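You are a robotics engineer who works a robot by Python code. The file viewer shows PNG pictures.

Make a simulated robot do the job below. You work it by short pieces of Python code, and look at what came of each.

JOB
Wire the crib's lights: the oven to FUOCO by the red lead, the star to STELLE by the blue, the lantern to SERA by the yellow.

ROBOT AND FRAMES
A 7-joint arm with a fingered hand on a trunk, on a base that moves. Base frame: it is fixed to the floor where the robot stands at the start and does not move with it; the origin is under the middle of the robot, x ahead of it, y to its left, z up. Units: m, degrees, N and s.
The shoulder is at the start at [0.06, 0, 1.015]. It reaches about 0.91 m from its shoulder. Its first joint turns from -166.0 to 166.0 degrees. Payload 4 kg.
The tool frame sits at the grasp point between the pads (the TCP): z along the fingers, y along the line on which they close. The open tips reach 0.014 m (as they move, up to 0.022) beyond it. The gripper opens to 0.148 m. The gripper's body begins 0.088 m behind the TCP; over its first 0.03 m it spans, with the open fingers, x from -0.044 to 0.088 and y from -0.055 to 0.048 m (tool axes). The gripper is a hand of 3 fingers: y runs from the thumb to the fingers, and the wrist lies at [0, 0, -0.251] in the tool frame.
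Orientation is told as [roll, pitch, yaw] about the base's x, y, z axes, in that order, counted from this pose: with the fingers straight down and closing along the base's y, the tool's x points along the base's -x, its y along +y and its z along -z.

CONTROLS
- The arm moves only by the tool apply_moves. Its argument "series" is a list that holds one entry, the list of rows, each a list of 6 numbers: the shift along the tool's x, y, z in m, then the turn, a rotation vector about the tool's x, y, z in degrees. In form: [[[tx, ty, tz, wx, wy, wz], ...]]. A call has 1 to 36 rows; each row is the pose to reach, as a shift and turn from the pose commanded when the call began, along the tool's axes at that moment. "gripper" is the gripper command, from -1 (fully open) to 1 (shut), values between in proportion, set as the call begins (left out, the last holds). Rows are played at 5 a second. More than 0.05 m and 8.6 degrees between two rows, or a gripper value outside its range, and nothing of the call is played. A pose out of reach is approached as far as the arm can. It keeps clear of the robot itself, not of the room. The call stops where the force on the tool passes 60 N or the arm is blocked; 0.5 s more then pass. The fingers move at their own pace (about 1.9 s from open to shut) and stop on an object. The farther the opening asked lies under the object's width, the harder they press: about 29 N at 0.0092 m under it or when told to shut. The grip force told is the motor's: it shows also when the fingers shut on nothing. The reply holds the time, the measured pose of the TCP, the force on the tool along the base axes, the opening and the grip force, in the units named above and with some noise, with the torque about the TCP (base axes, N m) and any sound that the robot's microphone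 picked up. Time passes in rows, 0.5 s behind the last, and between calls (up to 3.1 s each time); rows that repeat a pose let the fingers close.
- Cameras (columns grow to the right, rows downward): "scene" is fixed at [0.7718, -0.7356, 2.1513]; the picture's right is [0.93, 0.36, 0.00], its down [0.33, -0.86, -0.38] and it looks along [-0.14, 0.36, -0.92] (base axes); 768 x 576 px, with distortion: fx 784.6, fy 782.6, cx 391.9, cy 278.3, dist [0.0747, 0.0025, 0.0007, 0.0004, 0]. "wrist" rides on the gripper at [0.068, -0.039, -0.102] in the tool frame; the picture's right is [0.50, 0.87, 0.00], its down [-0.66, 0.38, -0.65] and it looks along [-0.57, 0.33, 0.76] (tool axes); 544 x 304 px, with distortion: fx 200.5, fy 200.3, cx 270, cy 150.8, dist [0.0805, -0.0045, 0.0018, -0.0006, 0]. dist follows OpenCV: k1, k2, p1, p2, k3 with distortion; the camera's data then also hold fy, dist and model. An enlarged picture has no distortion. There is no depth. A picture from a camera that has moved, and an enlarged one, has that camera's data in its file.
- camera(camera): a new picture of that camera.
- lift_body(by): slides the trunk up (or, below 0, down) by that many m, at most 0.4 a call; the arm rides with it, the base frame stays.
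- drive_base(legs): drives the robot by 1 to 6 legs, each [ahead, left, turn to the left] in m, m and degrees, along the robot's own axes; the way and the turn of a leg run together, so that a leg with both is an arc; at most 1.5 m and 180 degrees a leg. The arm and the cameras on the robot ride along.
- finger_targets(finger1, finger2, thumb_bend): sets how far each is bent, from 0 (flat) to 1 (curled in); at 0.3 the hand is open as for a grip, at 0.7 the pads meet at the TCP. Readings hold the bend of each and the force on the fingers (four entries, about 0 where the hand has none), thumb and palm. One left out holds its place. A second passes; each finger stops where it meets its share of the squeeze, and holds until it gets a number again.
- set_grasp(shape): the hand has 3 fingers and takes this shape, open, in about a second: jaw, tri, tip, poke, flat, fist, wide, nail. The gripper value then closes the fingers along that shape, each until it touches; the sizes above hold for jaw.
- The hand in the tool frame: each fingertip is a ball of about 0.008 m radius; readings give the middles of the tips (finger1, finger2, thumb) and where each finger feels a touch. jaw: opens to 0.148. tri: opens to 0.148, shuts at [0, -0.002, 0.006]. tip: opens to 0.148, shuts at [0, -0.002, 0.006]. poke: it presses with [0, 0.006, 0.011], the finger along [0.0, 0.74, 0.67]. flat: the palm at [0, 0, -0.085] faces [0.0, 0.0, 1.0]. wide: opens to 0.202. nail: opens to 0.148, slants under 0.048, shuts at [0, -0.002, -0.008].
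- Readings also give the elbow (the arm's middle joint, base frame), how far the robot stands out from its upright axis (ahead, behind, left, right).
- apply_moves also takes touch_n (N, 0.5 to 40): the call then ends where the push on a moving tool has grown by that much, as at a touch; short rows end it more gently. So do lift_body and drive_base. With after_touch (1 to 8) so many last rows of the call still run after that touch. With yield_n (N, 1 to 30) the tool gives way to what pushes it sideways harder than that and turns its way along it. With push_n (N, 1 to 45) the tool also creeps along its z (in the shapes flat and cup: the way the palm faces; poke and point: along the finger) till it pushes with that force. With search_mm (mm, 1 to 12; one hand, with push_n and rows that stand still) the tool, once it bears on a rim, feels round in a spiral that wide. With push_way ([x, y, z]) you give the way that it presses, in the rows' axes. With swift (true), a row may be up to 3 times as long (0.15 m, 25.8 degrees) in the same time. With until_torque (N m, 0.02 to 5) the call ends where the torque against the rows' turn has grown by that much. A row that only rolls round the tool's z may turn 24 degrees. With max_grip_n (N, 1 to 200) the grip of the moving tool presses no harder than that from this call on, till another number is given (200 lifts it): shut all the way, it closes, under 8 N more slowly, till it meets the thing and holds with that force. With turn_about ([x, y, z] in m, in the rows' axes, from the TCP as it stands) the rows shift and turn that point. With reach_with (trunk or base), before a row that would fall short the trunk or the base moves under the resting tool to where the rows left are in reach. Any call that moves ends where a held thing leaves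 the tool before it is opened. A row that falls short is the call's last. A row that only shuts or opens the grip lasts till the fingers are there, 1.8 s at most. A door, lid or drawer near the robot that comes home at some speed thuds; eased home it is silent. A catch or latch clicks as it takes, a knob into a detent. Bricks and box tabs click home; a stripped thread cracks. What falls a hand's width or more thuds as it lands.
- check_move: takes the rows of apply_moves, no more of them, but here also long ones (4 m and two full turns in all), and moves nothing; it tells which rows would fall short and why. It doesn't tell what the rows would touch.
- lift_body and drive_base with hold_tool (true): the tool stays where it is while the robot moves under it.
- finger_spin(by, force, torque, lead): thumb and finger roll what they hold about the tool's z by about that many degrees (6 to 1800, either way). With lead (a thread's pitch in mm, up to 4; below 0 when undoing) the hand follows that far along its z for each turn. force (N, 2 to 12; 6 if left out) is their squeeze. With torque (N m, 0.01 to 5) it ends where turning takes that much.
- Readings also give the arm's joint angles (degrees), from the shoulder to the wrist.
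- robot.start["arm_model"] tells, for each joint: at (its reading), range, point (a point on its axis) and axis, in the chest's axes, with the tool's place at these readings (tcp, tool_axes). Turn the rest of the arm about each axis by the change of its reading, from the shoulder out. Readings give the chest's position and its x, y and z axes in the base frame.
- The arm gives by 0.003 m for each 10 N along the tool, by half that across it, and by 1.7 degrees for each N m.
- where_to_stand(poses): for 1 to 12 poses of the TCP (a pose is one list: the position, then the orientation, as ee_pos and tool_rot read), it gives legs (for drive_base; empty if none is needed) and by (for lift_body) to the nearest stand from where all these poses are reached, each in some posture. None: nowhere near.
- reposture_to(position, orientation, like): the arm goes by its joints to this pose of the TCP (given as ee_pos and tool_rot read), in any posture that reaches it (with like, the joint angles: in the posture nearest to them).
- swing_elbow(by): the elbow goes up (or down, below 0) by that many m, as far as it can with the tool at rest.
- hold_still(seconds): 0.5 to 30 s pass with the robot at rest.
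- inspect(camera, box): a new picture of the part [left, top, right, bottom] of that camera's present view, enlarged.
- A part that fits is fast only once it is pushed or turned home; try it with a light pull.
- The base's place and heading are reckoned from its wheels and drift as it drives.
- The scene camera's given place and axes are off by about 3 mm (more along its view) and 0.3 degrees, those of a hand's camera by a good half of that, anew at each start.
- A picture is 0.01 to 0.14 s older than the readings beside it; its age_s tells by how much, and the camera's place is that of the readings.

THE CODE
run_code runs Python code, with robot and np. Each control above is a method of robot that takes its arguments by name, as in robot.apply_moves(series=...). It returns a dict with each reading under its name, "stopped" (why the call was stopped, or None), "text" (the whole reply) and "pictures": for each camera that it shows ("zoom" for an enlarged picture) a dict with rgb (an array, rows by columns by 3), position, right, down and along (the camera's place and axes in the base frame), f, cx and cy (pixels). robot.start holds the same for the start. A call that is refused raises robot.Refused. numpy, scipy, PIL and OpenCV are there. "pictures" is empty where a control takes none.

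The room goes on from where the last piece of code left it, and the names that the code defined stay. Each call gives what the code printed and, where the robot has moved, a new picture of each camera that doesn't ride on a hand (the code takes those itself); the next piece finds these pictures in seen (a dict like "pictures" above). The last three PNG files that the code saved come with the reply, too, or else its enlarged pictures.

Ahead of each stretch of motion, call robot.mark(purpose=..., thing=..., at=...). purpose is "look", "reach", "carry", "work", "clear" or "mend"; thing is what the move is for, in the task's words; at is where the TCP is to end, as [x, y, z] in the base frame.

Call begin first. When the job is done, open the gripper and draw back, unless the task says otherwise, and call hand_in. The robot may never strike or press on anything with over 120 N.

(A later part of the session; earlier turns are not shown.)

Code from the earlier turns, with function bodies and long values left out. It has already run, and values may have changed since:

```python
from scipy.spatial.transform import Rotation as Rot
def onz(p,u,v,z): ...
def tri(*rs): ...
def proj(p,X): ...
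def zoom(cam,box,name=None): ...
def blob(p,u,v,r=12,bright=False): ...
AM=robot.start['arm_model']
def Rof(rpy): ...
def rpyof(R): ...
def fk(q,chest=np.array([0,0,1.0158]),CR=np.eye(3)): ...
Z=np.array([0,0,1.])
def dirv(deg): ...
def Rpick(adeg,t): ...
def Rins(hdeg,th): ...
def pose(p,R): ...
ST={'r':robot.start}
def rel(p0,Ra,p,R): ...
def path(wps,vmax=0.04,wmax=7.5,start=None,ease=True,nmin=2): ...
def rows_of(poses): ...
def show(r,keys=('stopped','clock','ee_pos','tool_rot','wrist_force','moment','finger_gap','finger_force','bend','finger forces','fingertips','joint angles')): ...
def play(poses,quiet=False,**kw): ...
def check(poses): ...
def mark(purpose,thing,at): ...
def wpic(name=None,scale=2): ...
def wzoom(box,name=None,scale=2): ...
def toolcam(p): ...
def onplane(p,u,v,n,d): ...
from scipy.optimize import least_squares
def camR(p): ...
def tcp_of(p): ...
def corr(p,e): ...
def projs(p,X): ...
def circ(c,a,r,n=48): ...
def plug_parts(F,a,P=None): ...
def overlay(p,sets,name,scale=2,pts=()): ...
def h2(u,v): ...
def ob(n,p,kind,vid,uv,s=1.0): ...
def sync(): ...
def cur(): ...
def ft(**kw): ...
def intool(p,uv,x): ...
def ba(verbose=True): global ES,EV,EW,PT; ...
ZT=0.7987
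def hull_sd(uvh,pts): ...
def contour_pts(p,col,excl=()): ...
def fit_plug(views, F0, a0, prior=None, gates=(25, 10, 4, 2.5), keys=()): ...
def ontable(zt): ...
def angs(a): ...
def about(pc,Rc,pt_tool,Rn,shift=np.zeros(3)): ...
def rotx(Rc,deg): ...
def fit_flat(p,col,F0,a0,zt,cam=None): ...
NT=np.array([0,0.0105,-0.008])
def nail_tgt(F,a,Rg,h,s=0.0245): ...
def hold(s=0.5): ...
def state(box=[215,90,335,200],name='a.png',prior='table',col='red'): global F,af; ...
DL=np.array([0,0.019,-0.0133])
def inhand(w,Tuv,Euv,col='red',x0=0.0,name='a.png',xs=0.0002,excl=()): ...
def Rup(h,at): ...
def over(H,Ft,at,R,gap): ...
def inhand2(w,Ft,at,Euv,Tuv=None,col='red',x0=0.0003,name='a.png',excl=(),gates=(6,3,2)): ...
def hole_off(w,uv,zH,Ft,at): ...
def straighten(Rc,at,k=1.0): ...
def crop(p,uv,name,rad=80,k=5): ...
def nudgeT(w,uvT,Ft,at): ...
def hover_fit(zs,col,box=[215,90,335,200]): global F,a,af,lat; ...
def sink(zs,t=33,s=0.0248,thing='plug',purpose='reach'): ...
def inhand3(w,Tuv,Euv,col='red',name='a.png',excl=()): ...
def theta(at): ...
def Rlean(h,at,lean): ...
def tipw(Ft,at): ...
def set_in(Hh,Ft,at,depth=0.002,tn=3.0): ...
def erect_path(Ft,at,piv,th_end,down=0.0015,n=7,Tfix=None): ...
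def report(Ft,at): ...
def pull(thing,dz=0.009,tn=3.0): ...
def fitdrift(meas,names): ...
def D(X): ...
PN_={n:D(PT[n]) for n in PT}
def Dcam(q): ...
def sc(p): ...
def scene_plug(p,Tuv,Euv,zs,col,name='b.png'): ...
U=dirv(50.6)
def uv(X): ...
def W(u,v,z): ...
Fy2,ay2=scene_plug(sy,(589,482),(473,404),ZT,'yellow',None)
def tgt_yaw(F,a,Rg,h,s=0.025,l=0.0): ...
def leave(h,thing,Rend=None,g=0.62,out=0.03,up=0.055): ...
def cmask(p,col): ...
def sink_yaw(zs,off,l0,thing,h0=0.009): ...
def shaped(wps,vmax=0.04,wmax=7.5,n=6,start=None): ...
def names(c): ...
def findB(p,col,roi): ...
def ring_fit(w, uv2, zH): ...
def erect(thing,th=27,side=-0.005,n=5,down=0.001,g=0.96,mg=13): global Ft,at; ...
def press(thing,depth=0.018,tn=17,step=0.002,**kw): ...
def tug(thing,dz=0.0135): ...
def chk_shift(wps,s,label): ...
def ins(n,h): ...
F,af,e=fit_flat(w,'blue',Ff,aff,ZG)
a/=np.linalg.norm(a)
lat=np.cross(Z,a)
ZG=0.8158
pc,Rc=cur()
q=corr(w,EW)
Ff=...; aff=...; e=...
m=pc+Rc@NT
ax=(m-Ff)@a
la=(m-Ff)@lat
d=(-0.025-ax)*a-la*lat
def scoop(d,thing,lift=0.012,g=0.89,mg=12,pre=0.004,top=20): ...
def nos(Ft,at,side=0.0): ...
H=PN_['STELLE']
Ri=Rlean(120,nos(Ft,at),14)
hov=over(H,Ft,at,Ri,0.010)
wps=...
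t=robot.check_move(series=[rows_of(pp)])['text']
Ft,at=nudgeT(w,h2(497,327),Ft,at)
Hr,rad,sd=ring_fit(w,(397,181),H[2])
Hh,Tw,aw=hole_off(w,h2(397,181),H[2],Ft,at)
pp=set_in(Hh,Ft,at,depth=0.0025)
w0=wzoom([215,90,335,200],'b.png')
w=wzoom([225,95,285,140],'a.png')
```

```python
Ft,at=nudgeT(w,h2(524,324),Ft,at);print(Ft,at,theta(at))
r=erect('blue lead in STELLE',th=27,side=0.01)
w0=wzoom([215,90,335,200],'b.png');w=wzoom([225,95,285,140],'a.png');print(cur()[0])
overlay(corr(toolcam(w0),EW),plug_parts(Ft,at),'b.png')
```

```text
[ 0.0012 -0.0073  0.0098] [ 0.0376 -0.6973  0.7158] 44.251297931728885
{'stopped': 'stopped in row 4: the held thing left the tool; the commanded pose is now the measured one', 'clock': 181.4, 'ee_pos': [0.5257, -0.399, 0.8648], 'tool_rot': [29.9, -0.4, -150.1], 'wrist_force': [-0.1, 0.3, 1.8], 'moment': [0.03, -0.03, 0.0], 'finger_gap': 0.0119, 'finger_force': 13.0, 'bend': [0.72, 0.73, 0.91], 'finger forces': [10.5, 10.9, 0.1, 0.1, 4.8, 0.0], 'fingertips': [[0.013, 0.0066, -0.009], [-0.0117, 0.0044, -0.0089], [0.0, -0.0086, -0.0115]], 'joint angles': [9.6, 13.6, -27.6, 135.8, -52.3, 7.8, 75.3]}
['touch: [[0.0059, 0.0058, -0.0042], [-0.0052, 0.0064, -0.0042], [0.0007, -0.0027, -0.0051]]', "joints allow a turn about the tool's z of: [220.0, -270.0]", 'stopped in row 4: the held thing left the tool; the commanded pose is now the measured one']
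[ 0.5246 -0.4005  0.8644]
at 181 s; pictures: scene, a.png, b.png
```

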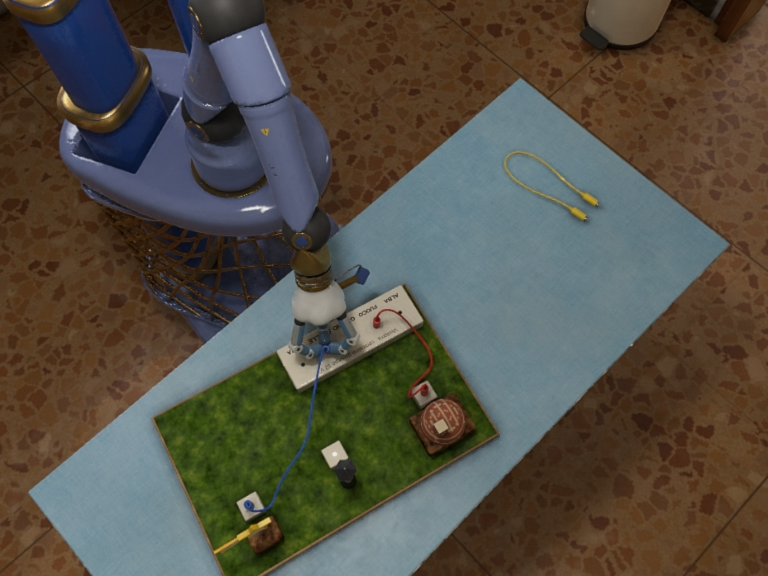

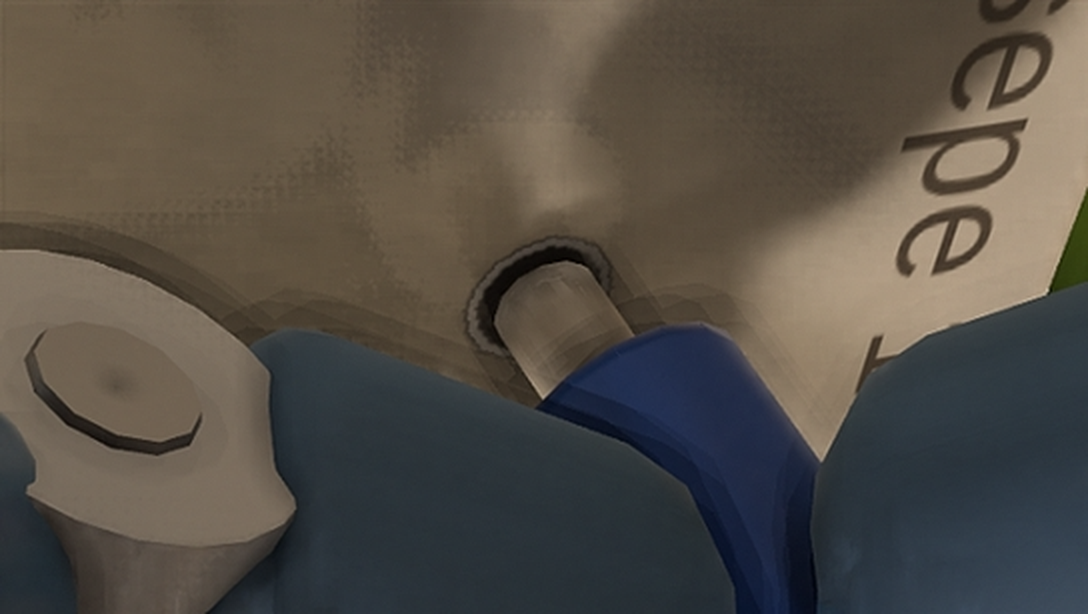

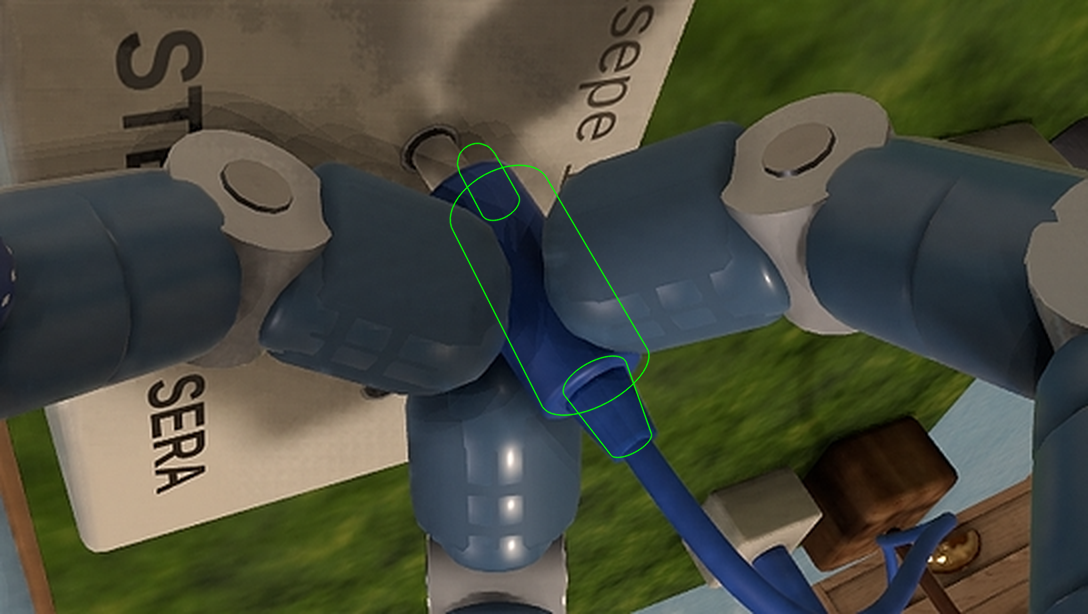

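```python
Ft,at=inhand3(w0,h2(435,157),h2(636,440),'blue',name='b.png')
Ft,at=nudgeT(w,h2(546,311),Ft,at);print(Ft,at,theta(at))
overlay(corr(toolcam(w),EW),plug_parts(Ft,at),'a.png')
Hh,Tw,aw=hole_off(w,h2(539,297),H[2],Ft,at);report(Ft,at)
```

```text
keys [ 0.0004 -0.0108  0.0188] [ 0.0004  0.0154 -0.0168] 0.04420991816516922 theta 36.33959138276317
fit [ 0.0013 -0.0067  0.0107] [ 0.036  -0.6185  0.7849] [(108, 0.64)] theta 38.23908731813643 side 2.0602668736619942
  s 0.0193 x 0.0052 n -0.0006
  s 0.02 x -0.0058 n -0.0011
  s 0.0149 x -0.0001 n 0.0066
[ 0.0015 -0.0069  0.0109] [ 0.0405 -0.6211  0.7827] 38.434325110463874
hole [ 0.5255 -0.3969  0.8443] tip [ 0.5251 -0.3978  0.8417] d [0.0004 0.001  0.0026] axis [-0.0427  0.1464 -0.9883] tilt 8.769943272693139
F [ 0.5255 -0.3993  0.8515] T [ 0.5252 -0.3982  0.8441] axis [-0.0427  0.1464 -0.9883]
touch [(0.0195, 0.0052, -0.0006), (0.0203, -0.0058, -0.0011), (0.0151, -0.0001, 0.0066)]
tip [(0.0235, 0.0125, 0.0018), (0.023, -0.0122, 0.0034), (0.0165, -0.0008, 0.0152)]
at 181 s; pictures: b.png, a.png
```

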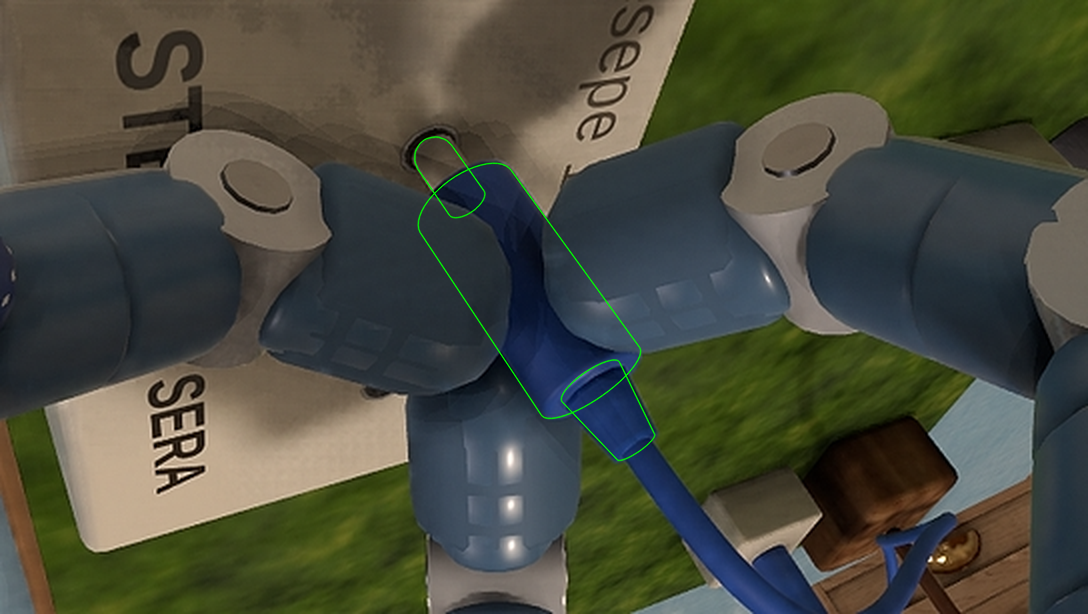

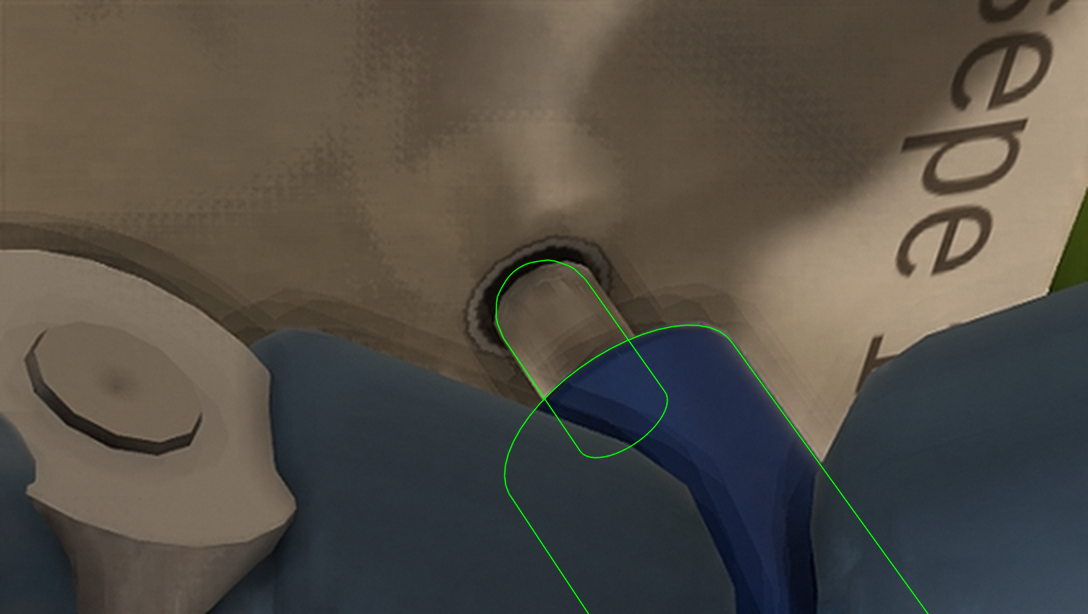

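```python
atb=nos(Ft,at,0.02);Ftb=(Ft+0.0075*at)-0.0075*atb
pc,Rc=cur();pp,Ft,at=erect_path(Ftb,atb,Ftb-0.021*atb,29,down=0.003,n=4,Tfix=tipw(Ftb,atb)+np.array([0.0001,0.0005,0]))
pp=[(p-Z*0.001*(1-k/3),R_) for k,(p,R_) in enumerate(pp)]
mark('work','blue lead in STELLE: stand the plug upright',pp[-1][0])
r=play(pp);sync()
w0=wzoom([215,90,335,200],'b.png');w=wzoom([225,95,285,140],'a.png');print(cur()[0])
overlay(corr(toolcam(w0),EW),plug_parts(Ft,at),'b.png')
```

```text
{'stopped': None, 'clock': 182.7, 'ee_pos': [0.5243, -0.3956, 0.8643], 'tool_rot': [29.2, -1.3, -150.2], 'wrist_force': [0.9, -1.8, 3.3], 'moment': [-0.04, -0.04, 0.02], 'finger_gap': 0.0114, 'finger_force': 12.6, 'bend': [0.72, 0.73, 0.62], 'finger forces': [12.1, 12.7, 0.0, 0.0, 1.0, 0.0], 'fingertips': [[0.013, 0.0066, -0.009], [-0.0117, 0.0044, -0.0089], [0.0, -0.0102, -0.0112]], 'joint angles': [11.1, 13.4, -25.1, 135.5, -50.1, 9.9, 73.3]}
['touch: [[0.007, 0.0056, -0.0061], [-0.0056, 0.0055, -0.0047], [0.0015, -0.0041, -0.0037]]', "joints allow a turn about the tool's z of: [220.0, -260.0]"]
[ 0.5244 -0.3954  0.8638]
at 183 s; pictures: scene, a.png, b.png
```

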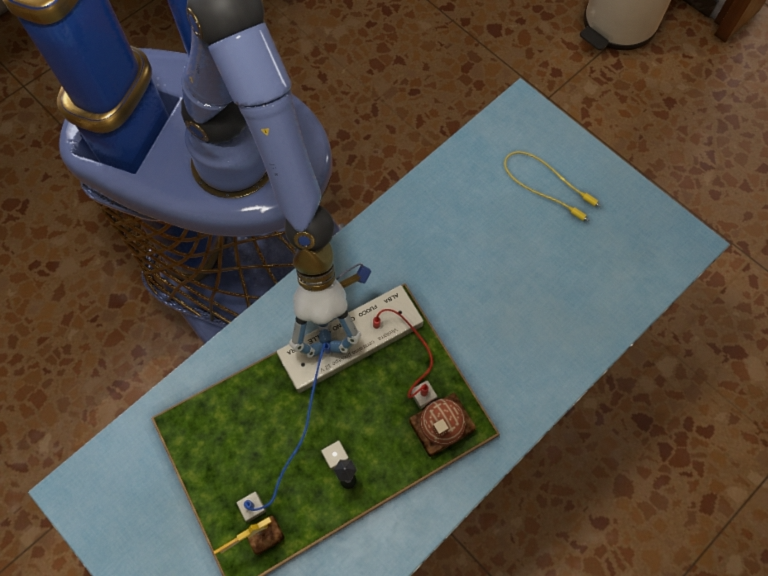

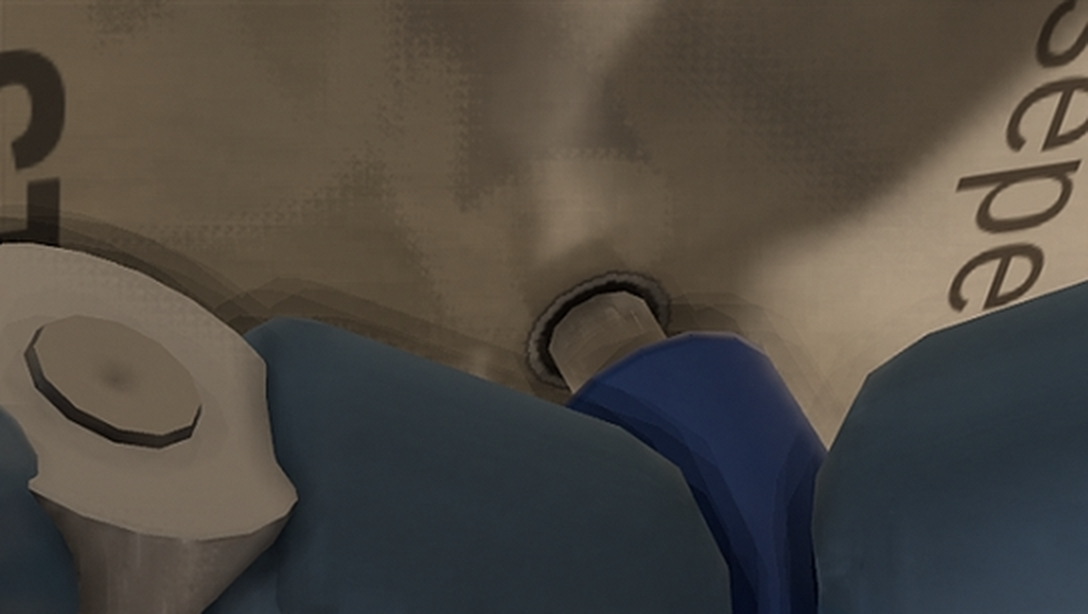

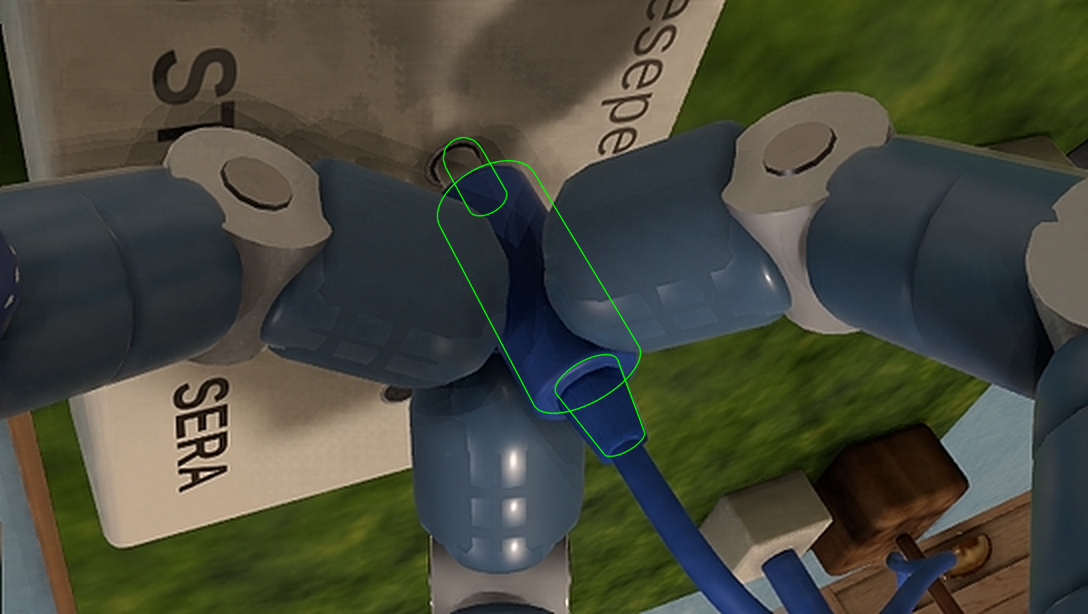

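```python
def press2(thing,depth=0.014,tn=18,rot=3.0,side=0.0,h=None,**kw):
    pc,Rc=cur();G=Ft-0.021*at;zs=[0.0005]+list(np.arange(0.002,depth+1e-5,0.002))
    sh=dirv(h)*side if h is not None else np.zeros(3)
    pp=[about(pc,Rc,G,rotx(Rc,rot*min(1,(k+1)/4)),-Z*z+sh*min(1,(k+1)/2)) for k,z in enumerate(zs)]
    mark('work',thing+': press home',pc-Z*0.007)
    r=play(pp,touch_n=tn,**kw);sync();print('went',cur()[0]-pc);return r
r=press2('blue lead: plug in STELLE',depth=0.014,rot=3,side=0.0005,h=120,max_grip_n=19)
w0=wzoom([215,90,335,200],'b.png');w=wzoom([225,95,285,140],'a.png')
```

```text
{'stopped': None, 'clock': 184.6, 'ee_pos': [0.5248, -0.3944, 0.8545], 'tool_rot': [26.4, -0.9, -150.2], 'wrist_force': [1.3, -1.6, 15.1], 'moment': [-0.03, -0.02, 0.03], 'finger_gap': 0.0121, 'finger_force': 18.6, 'bend': [0.72, 0.73, 0.9], 'finger forces': [21.7, 21.5, 0.1, 0.0, 6.3, 0.0], 'fingertips': [[0.0114, 0.008, -0.0098], [-0.0119, 0.0064, -0.0101], [-0.0007, -0.0081, -0.012]], 'joint angles': [18.8, 14.6, -17.8, 134.2, -42.3, 10.8, 64.9]}
['touch: [[0.0056, 0.0077, -0.0044], [-0.0059, 0.0072, -0.0048], [-0.0002, -0.0015, -0.0053]]', "joints allow a turn about the tool's z of: [220.0, -260.0]", 'heard: snap']
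went [-0.0016  0.0009 -0.0086]
at 185 s; pictures: scene, b.png, a.png
```

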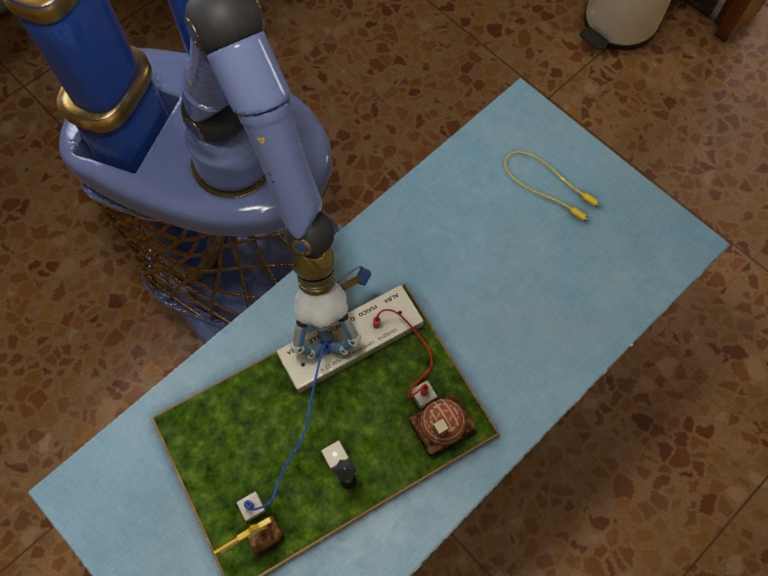

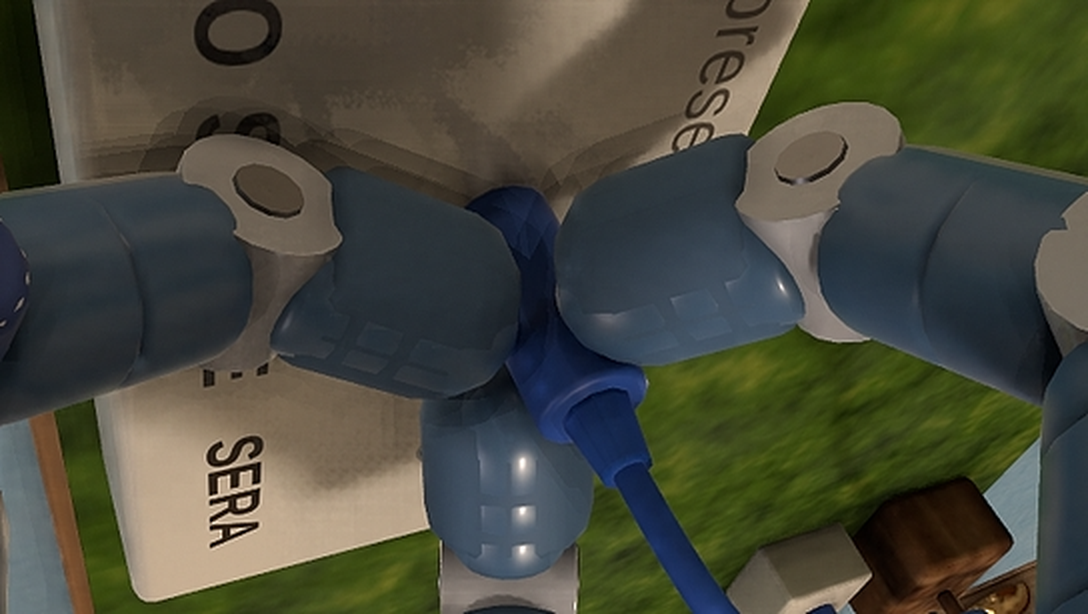

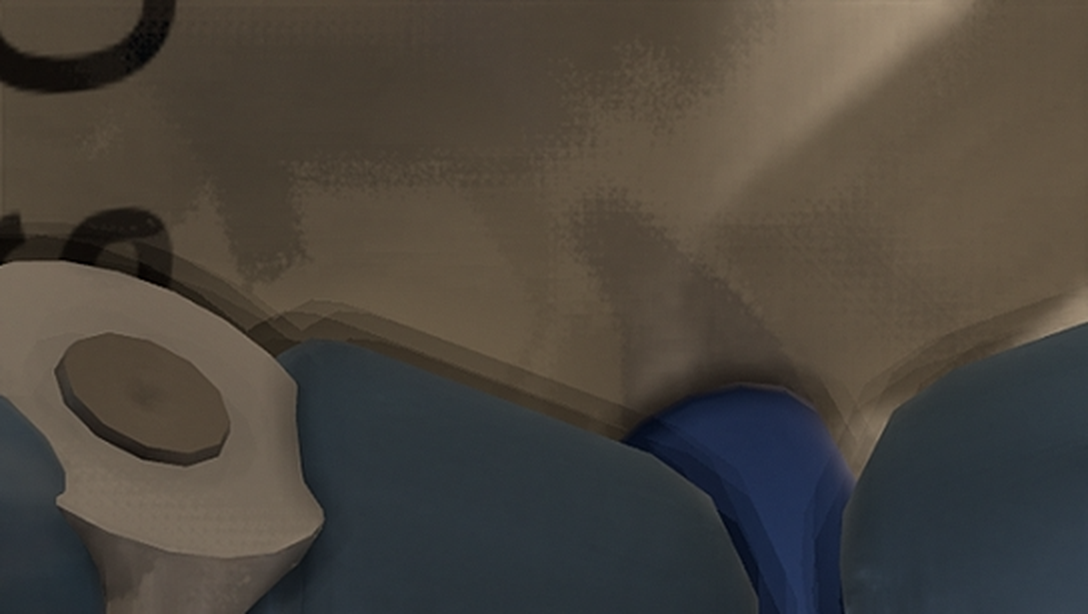

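```python
def tug(thing,n=3.0):
    pc,Rc=cur();f0=max(0,ST['r']['wrist_force'][2]);dz=(f0+n)/1760
    mark('work',thing+': light pull',pc+Z*0.002)
    r=play([(pc+Z*dz*k,Rc) for k in (0.35,0.68,0.88,1.0)]);sync();print('went',cur()[0]-pc);return r
r=tug('blue lead: plug in STELLE')
w=wzoom([225,95,285,140],'a.png')
```

```text
{'stopped': None, 'clock': 185.7, 'ee_pos': [0.5242, -0.3943, 0.8577], 'tool_rot': [26.1, -1.2, -150.2], 'wrist_force': [0.3, -0.2, -7.6], 'moment': [0.01, 0.01, 0.0], 'finger_gap': 0.0111, 'finger_force': 18.6, 'bend': [0.73, 0.73, 0.62], 'finger forces': [17.5, 17.6, 0.0, 0.0, 6.1, 0.1], 'fingertips': [[0.0128, 0.0069, -0.0089], [-0.0121, 0.0056, -0.0091], [-0.0003, -0.0098, -0.0115]], 'joint angles': [20.4, 14.0, -15.9, 133.8, -40.5, 12.1, 62.8]}
['touch: [[0.0056, 0.0056, -0.0051], [-0.006, 0.0047, -0.0047], [0.0, -0.0042, -0.0032]]', "joints allow a turn about the tool's z of: [210.0, -260.0]"]
went [ 0.0003 -0.001   0.0005]
at 186 s; pictures: scene, a.png
```

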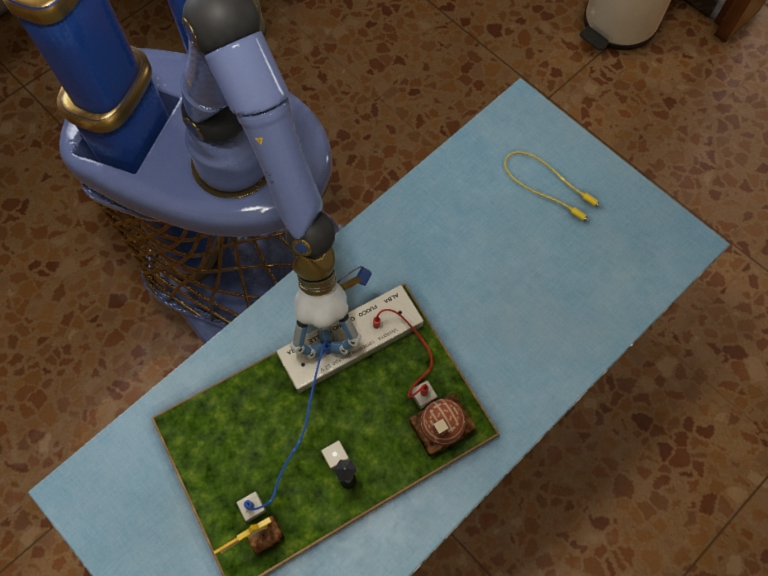

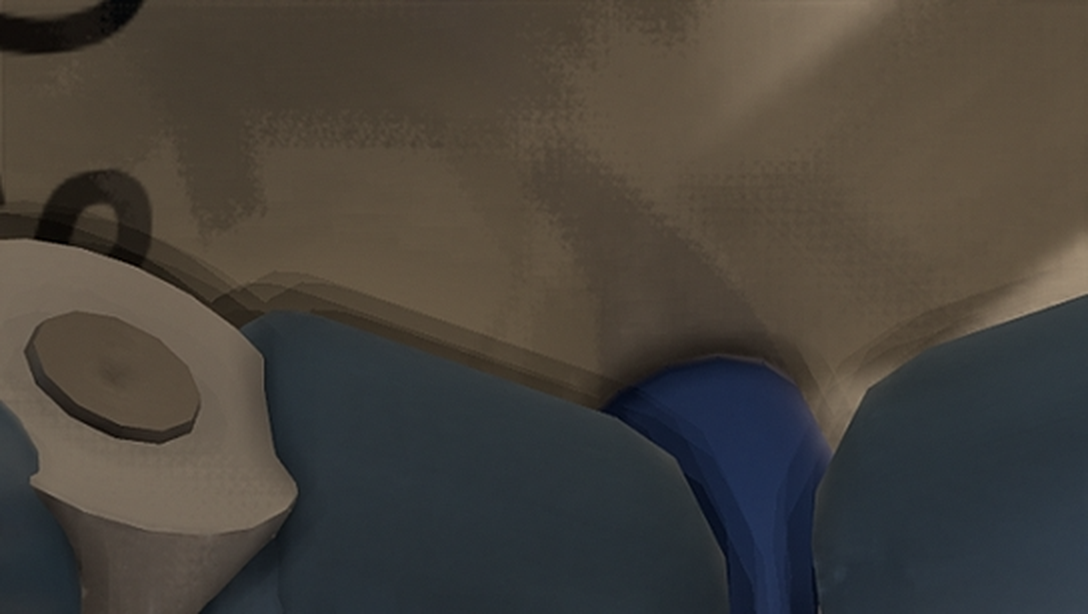

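```python
pc,Rc=cur();hv=dirv(120)
F,af=Fy2.copy(),ay2.copy();a=af.copy();a[2]=0;a/=np.linalg.norm(a);lat=np.cross(Z,a);ad=angs(a)[0]
Rg=Rpick(ad+19,33);hov=tgt_yaw(F,a,Rg,ZT+0.024,l=-0.0012)
lead=[(pc-Z*0.002+0.001*hv,Rc),(pc+0.006*hv+Z*0.003,Rc),(pc+0.015*hv+Z*0.015,Rc)]
mid=pc+0.035*hv+Z*0.085
p1=lead+path([(mid,Rpick(112,-14))],vmax=0.025,start=lead[-1],ease=False)
wps=[(np.array([0.61,-0.225,0.975]),Rpick(72,3)),(np.array([0.79,-0.01,0.915]),Rpick(18,25)),(hov+np.array([-0.008,-0.003,0.03]),Rpick(ad+20,32)),(hov,Rg)]
p2=path(wps,vmax=0.042,wmax=7.5,start=p1[-1]);print(len(p1),len(p2))
t=robot.check_move(series=[rows_of(p1+p2)])['text'];print(t)
assert t.startswith('every row is in reach')
mark('clear','blue lead: plug in STELLE',mid)
r=play(p1,gripper=0.66);sync();wq=wpic('c.png')
p2=path(wps,vmax=0.042,wmax=7.5)
mark('reach','yellow lead: first plug',hov)
r=play(p2)
w=hover_fit(ZT,'yellow')
sz=zoom('scene',[220,290,460,560],'b.png')
```

```text
6 19
every row is in reach
fingertips at the last pose, as now bent (base frame): [[0.854, 0.031, 0.828], [0.854, 0.055, 0.829], [0.866, 0.043, 0.839]]
{'stopped': None, 'clock': 187.4, 'ee_pos': [0.5064, -0.3629, 0.9435], 'tool_rot': [13.9, 0.2, -157.9], 'wrist_force': [0.0, -0.1, 0.3], 'moment': [-0.02, 0.02, -0.03], 'finger_gap': 0.0247, 'finger_force': 0.1, 'bend': [0.69, 0.69, 0.56], 'finger forces': [0.0, 0.0, 0.0, 0.1, 0.0, 0.0], 'fingertips': [[0.0173, 0.0096, -0.0086], [-0.0181, 0.0102, -0.0085], [0.0001, -0.0201, -0.009]], 'joint angles': [28.4, 2.7, -7.5, 123.6, -10.2, 42.2, 38.9]}
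["joints allow a turn about the tool's z of: [130.0, -210.0]"]
{'stopped': None, 'clock': 192.3, 'ee_pos': [0.866, 0.0402, 0.8197], 'tool_rot': [-32.8, 0.4, 90.8], 'wrist_force': [-0.4, 0.2, -0.5], 'moment': [-0.01, -0.02, 0.02], 'finger_gap': 0.0247, 'finger_force': 0.1, 'bend': [0.69, 0.69, 0.56], 'finger forces': [0.0, 0.0, 0.0, 0.0, 0.0, 0.0], 'fingertips': [[0.0173, 0.0096, -0.0086], [-0.0181, 0.0102, -0.0085], [0.0001, -0.0201, -0.009]], 'joint angles': [-36.4, 51.5, -31.5, 84.3, 38.1, 20.4, 168.5]}
["joints allow a turn about the tool's z of: [20.0, -360.0]"]
tcp [0.8645 0.0387 0.8193] [-32.8667   0.3997  90.8958]
F [0.8716 0.0354 0.8052] (-18.3, 0.0) [(169, 1.1)]
fingers ax,lat,h -0.020147714239966336 -0.0029748449946917863 0.022455488740480867
at 192 s; pictures: scene, c.png, a.png, b.png
```

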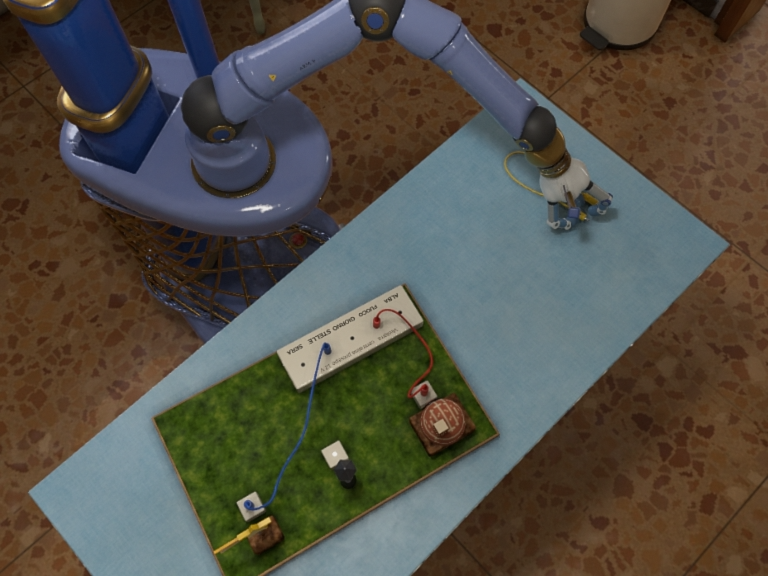

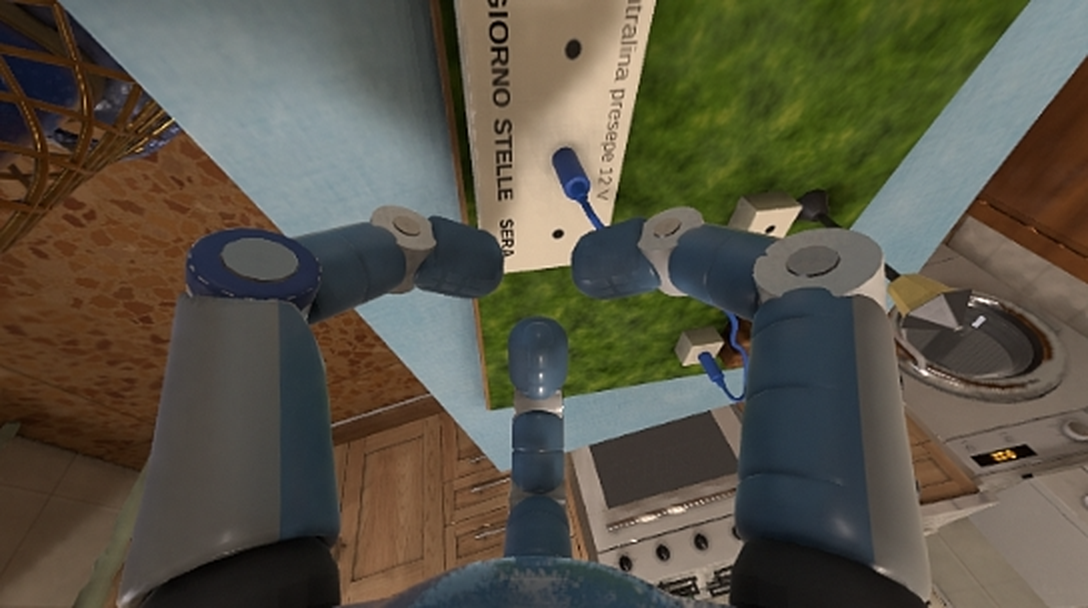

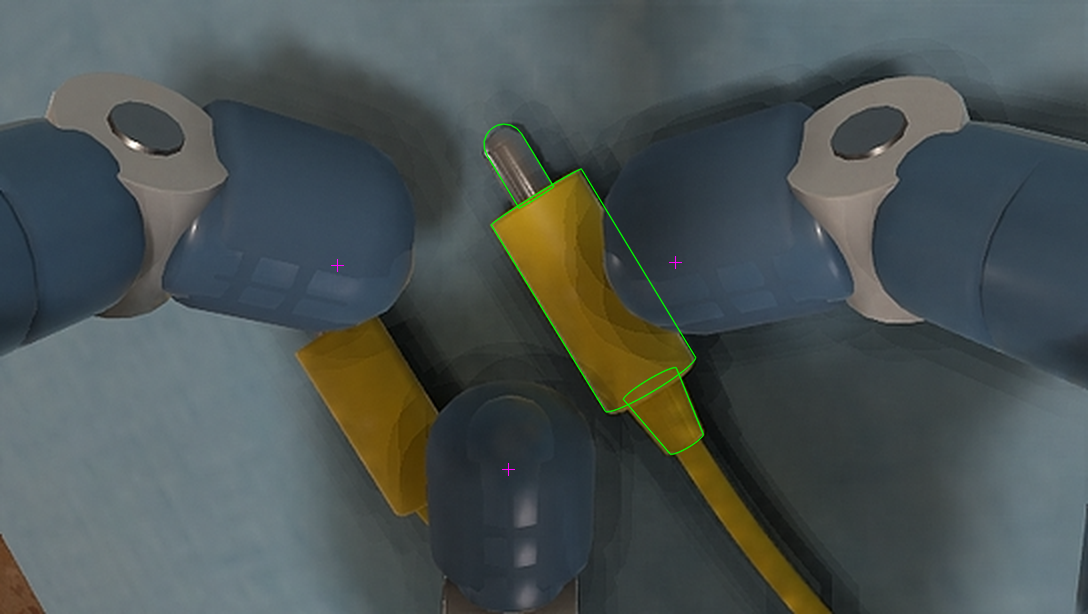

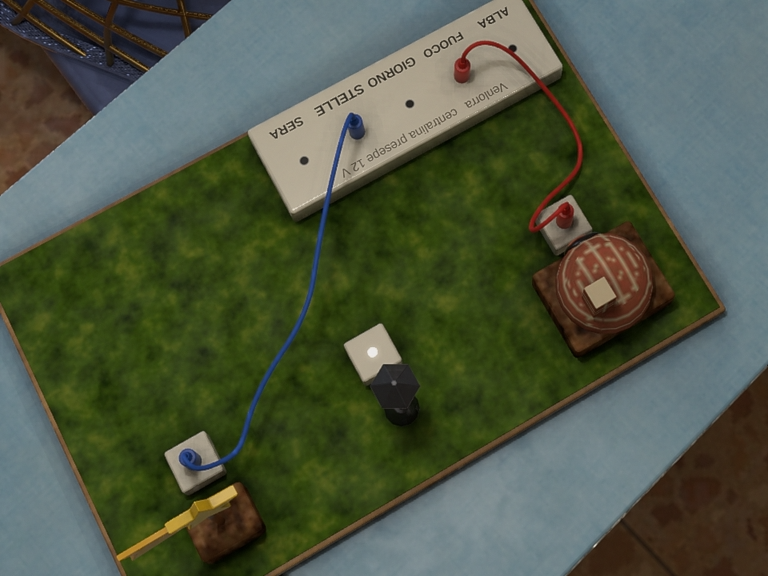

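```python
print([ (j['at'],j['range']) for j in AM['joints']] if isinstance(AM,dict) and 'joints' in AM else AM)
pc,Rc=cur();ad=angs(a)[0];R1=Rpick(ad+19,33);Ra=Rpick(ad,33)
p1_=tgt_yaw(F,a,R1,ZT+0.009,l=-0.001);p2_=tgt_yaw(F,a,Ra,ZT+0.008)
seq=[(p1_,R1),(p2_,Ra)]
check(seq)
for k in (12,20):check(seq+[about(p2_,Ra,DL,rotx(Ra,k),Z*0.012)])
print(ST['r']['text'])
```

```text
{'at': [75.72, 4.3, 34.85, 91.97, -2.44, 84.45, -130.68], 'range': [[-164.0, 164.0], [-84.0, 118.0], [-147.0, 147.0], [2.0, 147.0], [-164.0, 164.0], [-115.0, 115.0], [-172.0, 172.0]], 'point': [[0.06, 0.0, -0.1617], [0.06, 0.0, 0.0002], [0.0619, -0.0073, 0.1009], [0.0938, -0.0483, 0.3336], [0.1735, -0.1189, 0.36], [0.3394, -0.2617, 0.3389], [0.3395, -0.2617, 0.2689]], 'axis': [[0.0, 0.0, -1.0], [0.9691, 0.2466, 0.0], [0.0185, -0.0727, 0.9972], [0.6548, 0.7546, 0.0428], [0.7545, -0.6493, -0.0958], [0.6523, 0.7579, 0.0005], [0.001, -0.0002, -1.0]], 'slides': [False, False, False, False, False, False, False], 'tcp': [0.3397, -0.2618, 0.0882], 'tool_axes': [[-1.0, 0.0006, -0.001], [0.0006, 1.0, -0.0001], [0.001, -0.0002, -1.0]]}
would fall short: row 2 (row 2: joint 7 at its end (1 is at the shoulder); short by 0.0 m and 3.0 degrees; another posture of the arm reaches the last pose; with reach_with the robot looks for a place from which the rows are in reach)
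fingertips at the last pose, as now bent (base frame): [[0.84, 0.03, 0.807], [0.852, 0.063, 0.806], [0.87, 0.038, 0.822]]
would fall short: row 2, 3 (row 2: joint 7 at its end (1 is at the shoulder); short by 0.0 m and 3.0 degrees; another posture of the arm reaches the last pose; with reach_with the robot looks for a place from which the rows are in reach)
fingertips at the last pose, as now bent (base frame): [[0.84, 0.03, 0.821], [0.851, 0.063, 0.82], [0.866, 0.039, 0.842]]
would fall short: row 2, 3 (row 2: joint 7 at its end (1 is at the shoulder); short by 0.0 m and 3.0 degrees; another posture of the arm reaches the last pose; with reach_with the robot looks for a place from which the rows are in reach)
fingertips at the last pose, as now bent (base frame): [[0.839, 0.03, 0.822], [0.851, 0.063, 0.822], [0.862, 0.041, 0.846]]
clock: 192.3
ee_pos: [0.866, 0.0402, 0.8197]
tool_rot: [-32.8, 0.4, 90.8]
wrist_force: [-0.4, 0.2, -0.5]
moment: [-0.01, -0.02, 0.02]
finger_gap: 0.0247
finger_force: 0.1
shape: nail
bend: [0.69, 0.69, 0.56]
finger forces: [0.0, 0.0, 0.0, 0.0, 0.0, 0.0]
fingertips: [[0.0173, 0.0096, -0.0086], [-0.0181, 0.0102, -0.0085], [0.0001, -0.0201, -0.009]]
joint angles: [-36.4, 51.5, -31.5, 84.3, 38.1, 20.4, 168.5]
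elbow: [0.45, 0.0415, 1.2008]
joints allow a turn about the tool's z of: [20.0, -360.0]
trunk travel left (down, up): [-0.451, 0.139]
robot x, y, heading: [0.1566, -0.1063, -0.2]
stands out: [0.753, 0.327, 0.314, 0.314]
chest position: [0.1529, -0.111, 1.0157]
chest axes: [[1.0, -0.0031, -0.0001], [0.0031, 1.0, -0.0001], [0.0001, 0.0001, 1.0]]
at 192 s; pictures: scene
```

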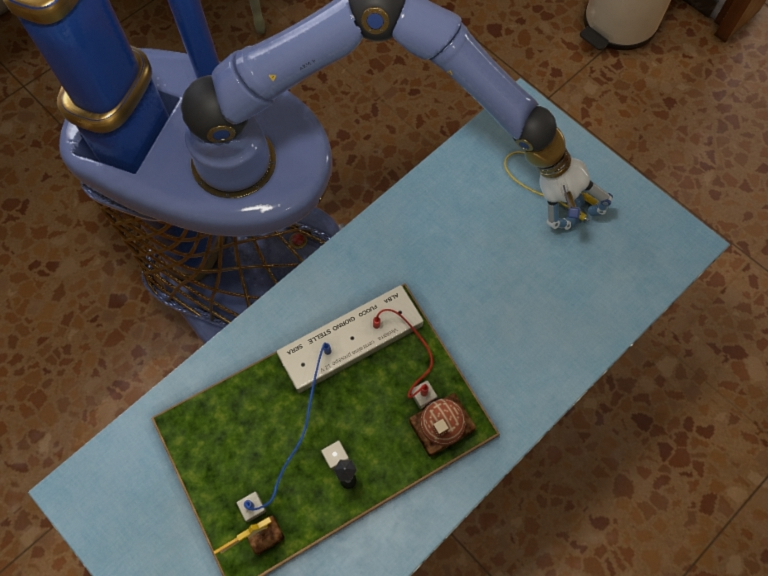

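```python
r=ST['r'];print([k for k in r.keys()])
CP=np.array(r['chest position']);CA=np.array(r['chest axes']).T
def fkw(qd):
    Rm_=np.eye(3);t=np.zeros(3);el=None
    for i in range(7):
        Q=Rot.from_rotvec(np.array(AM['axis'][i])*np.radians(qd[i]-AM['at'][i])).as_matrix();p=np.array(AM['point'][i])
        if i==3:el=CP+CA@(Rm_@p+t)
        t=Rm_@(p-Q@p)+t;Rm_=Rm_@Q
    return CP+CA@(Rm_@np.array(AM['tcp'])+t),CA@Rm_@np.array(AM['tool_axes']).T,el
q0=np.array(r['joint angles']);print(fkw(q0)[0],rpyof(fkw(q0)[1]),fkw(q0)[2])
def ik(p,R_,q0,j3):
    def res(x):
        P_,Q_,_=fkw(x);return np.concatenate([(P_-p)*1000,np.degrees(Rot.from_matrix(Q_@R_.T).as_rotvec())*3,[(x[2]-j3)]])
    s=least_squares(res,q0);return s.x,np.abs(s.fun).max()
for nm,(p,R_) in (('now',cur()),('sink',(p2_,Ra)),('scoop',about(p2_,Ra,DL,rotx(Ra,18),Z*0.012))):
    print(nm)
    for seq in ((-31,-45,-60,-80),(-20,-5,10,25)):
        x=q0.copy()
        for j3 in seq:
            x,e=ik(p,R_,x,j3);print('  ',np.round(x),np.round(fkw(x)[2],3),round(e,2))
```

```text
['stopped', 'text', 'clock', 'ee_pos', 'tool_rot', 'wrist_force', 'moment', 'finger_gap', 'finger_force', 'shape', 'bend', 'finger forces', 'fingertips', 'joint angles', 'elbow', "joints allow a turn about the tool's z of", 'trunk travel left (down, up)', 'robot x, y, heading', 'stands out', 'chest position', 'chest axes', 'pictures']
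[0.8658 0.0385 0.8207] [-32.7993   0.3999  90.8771] [0.4523 0.0405 1.2011]
now
   [-36.  51. -31.  85.  38.  20. 169.] [0.452 0.04  1.202] 0.0
   [-44.  56. -45.  85.  60.  26. 154.] [0.443 0.075 1.181] 0.0
   [-51.  64. -60.  85.  77.  36. 147.] [0.433 0.111 1.145] 0.0
   [-57.  79. -80.  85.  96.  52. 146.] [0.425 0.147 1.072] 0.0
   [-29.  49. -20.  85.  15.  17. 186.] [0.46  0.013 1.212] 0.0
   [-20.  47.  -5.  85. -18.  17. 212.] [ 0.47  -0.024  1.218] 0.0
   [-10.  47.  10.  85. -45.  21. 232.] [ 0.481 -0.06   1.217] 0.0
   [ -0.  50.  25.  85. -63.  28. 243.] [ 0.491 -0.096  1.208] 0.0
sink
   [-40.  55. -31.  80.   6.  24. 219.] [0.452 0.061 1.183] 0.0
   [-47.  60. -45.  80.  33.  27. 201.] [0.44  0.094 1.161] 0.0
   [-54.  68. -60.  80.  57.  34. 187.] [0.428 0.126 1.126] 0.0
   [-59.  82. -80.  80.  81.  49. 178.] [0.416 0.156 1.057] 0.0
   [-33.  53. -20.  80. -14.  25. 234.] [0.462 0.035 1.193] 0.0
   [-24.  51.  -5.  80. -37.  28. 250.] [ 0.475 -0.     1.199] 0.0
   [-14.  51.  10.  80. -55.  33. 260.] [ 0.488 -0.035  1.198] 0.0
   [ -5.  54.  25.  80. -69.  40. 266.] [ 0.501 -0.07   1.189] 0.0
scoop
   [-46.  53. -31.  93. -75.  14. 302.] [0.426 0.084 1.192] 0.0
   [-55.  59. -45.  93. -35.   6. 272.] [0.408 0.12  1.168] 0.0
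   [-63.  68. -60.  93.  64.  10. 182.] [0.387 0.158 1.125] 0.0
   [-69.  85. -80.  93.  93.  29. 171.] [0.366 0.19  1.037] 0.0
   [-39.  50. -20.  93.  95. -21. 126.] [0.44  0.055 1.204] 0.0
   [-28.  49.  -5.  93.  87. -29. 127.] [0.458 0.017 1.211] 0.0
   [-18.  49.  10.  93.  81. -38. 125.] [ 0.476 -0.021  1.21 ] 0.0
   [ -7.  52.  25.  93.  75. -46. 122.] [ 0.493 -0.061  1.199] 0.0
at 192 s; pictures: none, as the robot has not moved
```

```python
CP0=CP.copy()
for dzs in (0.13,0.06,0,-0.1,-0.2):
    CP=CP0+Z*dzs
    for nm,(p,R_) in (('sink',(p2_,Ra)),('scoop',about(p2_,Ra,DL,rotx(Ra,15),Z*0.012))):
        x=np.array([-59,82,-80,80,81,49,178.]);out=[]
        for j3 in (-80,-95,-110):
            x,e=ik(p,R_,x,j3);out.append((j3,np.round(x[[1,4,5,6]]).astype(int).tolist(),round(float(fkw(x)[2][2]),3),round(float(e),1)))
        x=np.array([-59,82,-80,80,81,49,178.])
        for j3 in (-70,-60):
            x,e=ik(p,R_,x,j3);out.append((j3,np.round(x[[1,4,5,6]]).astype(int).tolist(),round(float(fkw(x)[2][2]),3),round(float(e),1)))
        print(dzs,nm,out)
CP=CP0
```

```text
0.13 sink [(-80, [99, 97, 45, 179], 1.087, 0.0), (-95, [110, 109, 56, 183], 1.032, 0.0), (-110, [120, 121, 66, 188], 0.986, 0.0), (-70, [92, 87, 37, 179], 1.123, 0.0), (-60, [85, 76, 30, 181], 1.157, 0.0)]
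0.13 scoop [(-80, [104, 106, 31, 176], 1.061, 0.0), (-95, [117, 114, 44, 184], 0.997, 0.0), (-110, [128, 122, 55, 191], 0.947, 0.0), (-70, [95, 100, 22, 171], 1.106, 0.0), (-60, [87, 94, 13, 168], 1.147, 0.0)]
0.06 sink [(-80, [90, 89, 47, 178], 1.07, 0.0), (-95, [102, 103, 60, 179], 1.01, 0.0), (-110, [113, 115, 71, 183], 0.956, 0.0), (-70, [82, 79, 39, 179], 1.108, 0.0), (-60, [76, 66, 32, 183], 1.142, 0.0)]
0.06 scoop [(-80, [93, 99, 32, 172], 1.05, 0.0), (-95, [108, 109, 47, 178], 0.977, 0.0), (-110, [120, 118, 59, 185], 0.917, 0.0), (-70, [84, 91, 22, 171], 1.097, 0.0), (-60, [76, 80, 13, 173], 1.138, 0.0)]
0 sink [(-80, [82, 81, 49, 178], 1.057, 0.0), (-95, [94, 96, 61, 178], 0.995, 0.0), (-110, [106, 109, 73, 181], 0.938, 0.0), (-70, [74, 70, 41, 181], 1.094, 0.0), (-60, [68, 57, 34, 187], 1.126, 0.0)]
0 scoop [(-80, [84, 90, 32, 173], 1.044, 0.0), (-95, [99, 102, 47, 175], 0.968, 0.0), (-110, [112, 113, 61, 180], 0.901, 0.0), (-70, [75, 79, 23, 175], 1.091, 0.0), (-60, [67, 61, 14, 184], 1.129, 0.0)]
-0.1 sink [(-80, [69, 66, 52, 183], 1.028, 0.0), (-95, [81, 83, 64, 179], 0.973, 0.0), (-110, [92, 98, 76, 179], 0.915, 0.0), (-70, [63, 54, 46, 187], 1.06, 0.0), (-60, [57, 41, 41, 194], 1.085, 0.0)]
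-0.1 scoop [(-80, [69, 69, 33, 180], 1.03, 0.0), (-95, [83, 87, 47, 175], 0.959, 0.0), (-110, [97, 101, 62, 176], 0.887, 0.0), (-70, [61, 53, 25, 189], 1.069, 0.0), (-60, [54, 31, 20, 204], 1.099, 0.0)]
-0.2 sink [(-80, [60, 53, 60, 189], 0.981, 0.0), (-95, [69, 70, 69, 184], 0.938, 0.0), (-110, [79, 86, 79, 181], 0.891, 0.0), (-70, [54, 42, 56, 194], 1.004, 0.0), (-60, [49, 31, 52, 199], 1.023, 0.0)]
-0.2 scoop [(-80, [57, 48, 38, 190], 0.995, 0.0), (-95, [69, 69, 49, 181], 0.938, 0.0), (-110, [82, 87, 63, 177], 0.874, 0.0), (-70, [50, 32, 33, 200], 1.024, 0.0), (-60, [44, 15, 31, 212], 1.046, 0.0)]
at 192 s; pictures: none, as the robot has not moved
```

```python
def sink_rows(zs,hd,l=0.0,h0=0.0095):
    pc,Rc=cur();Rk=Rpick(hd,33);p1=tgt_yaw(F,a,Rk,zs+h0,l=l);h_now=np.degrees(np.arctan2(Rc[1,2],Rc[0,2]))
    dz=pc[2]-p1[2];m0=pc+Rc@NT;m1=p1+Rk@NT;pp=[]
    for k,kz in ((0.35,0.08),(0.7,0.2),(1,0.4),(1,0.7),(1,1)):
        R_=Rpick(h_now+(hd-h_now)*k,33);m=m0+(m1-m0)*k;m[2]=m0[2]+(m1[2]-m0[2])*kz;pp.append((m-R_@NT,R_))
    return pp+[(p1-Z*z,Rk) for z in (0.002,0.004,0.006)],p1,Rk
for hd in (-14,-13,-12,-11):
    pp,p1_,Rk=sink_rows(ZT,hd)
    sc_=[about(p1_,Rk,DL,rotx(Rk,k),Z*dz) for k,dz in ((0,-0.004),(3,-0.003),(8,-0.001),(12,0.002),(15,0.006),(15,0.012))]
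    print(hd,robot.check_move(series=[rows_of(pp+sc_)])['text'].split('\n')[0][:200])
    x,e=ik(p1_,Rk,np.array([-59,82,-80,80,81,49,178.]),-75);print(np.round(x),fkw(x)[2])
```

```text
-14 every row is in reach
[-58.  78. -75.  82.  80.  45. 171.] [0.4181 0.1506 1.0792]
-13 every row is in reach
[-58.  77. -75.  82.  81.  45. 169.] [0.4182 0.1504 1.0796]
-12 every row is in reach
[-58.  77. -75.  82.  82.  45. 167.] [0.4183 0.1502 1.08  ]
-11 every row is in reach
[-58.  77. -75.  83.  83.  45. 165.] [0.4184 0.15   1.0804]
at 192 s; pictures: scene
```

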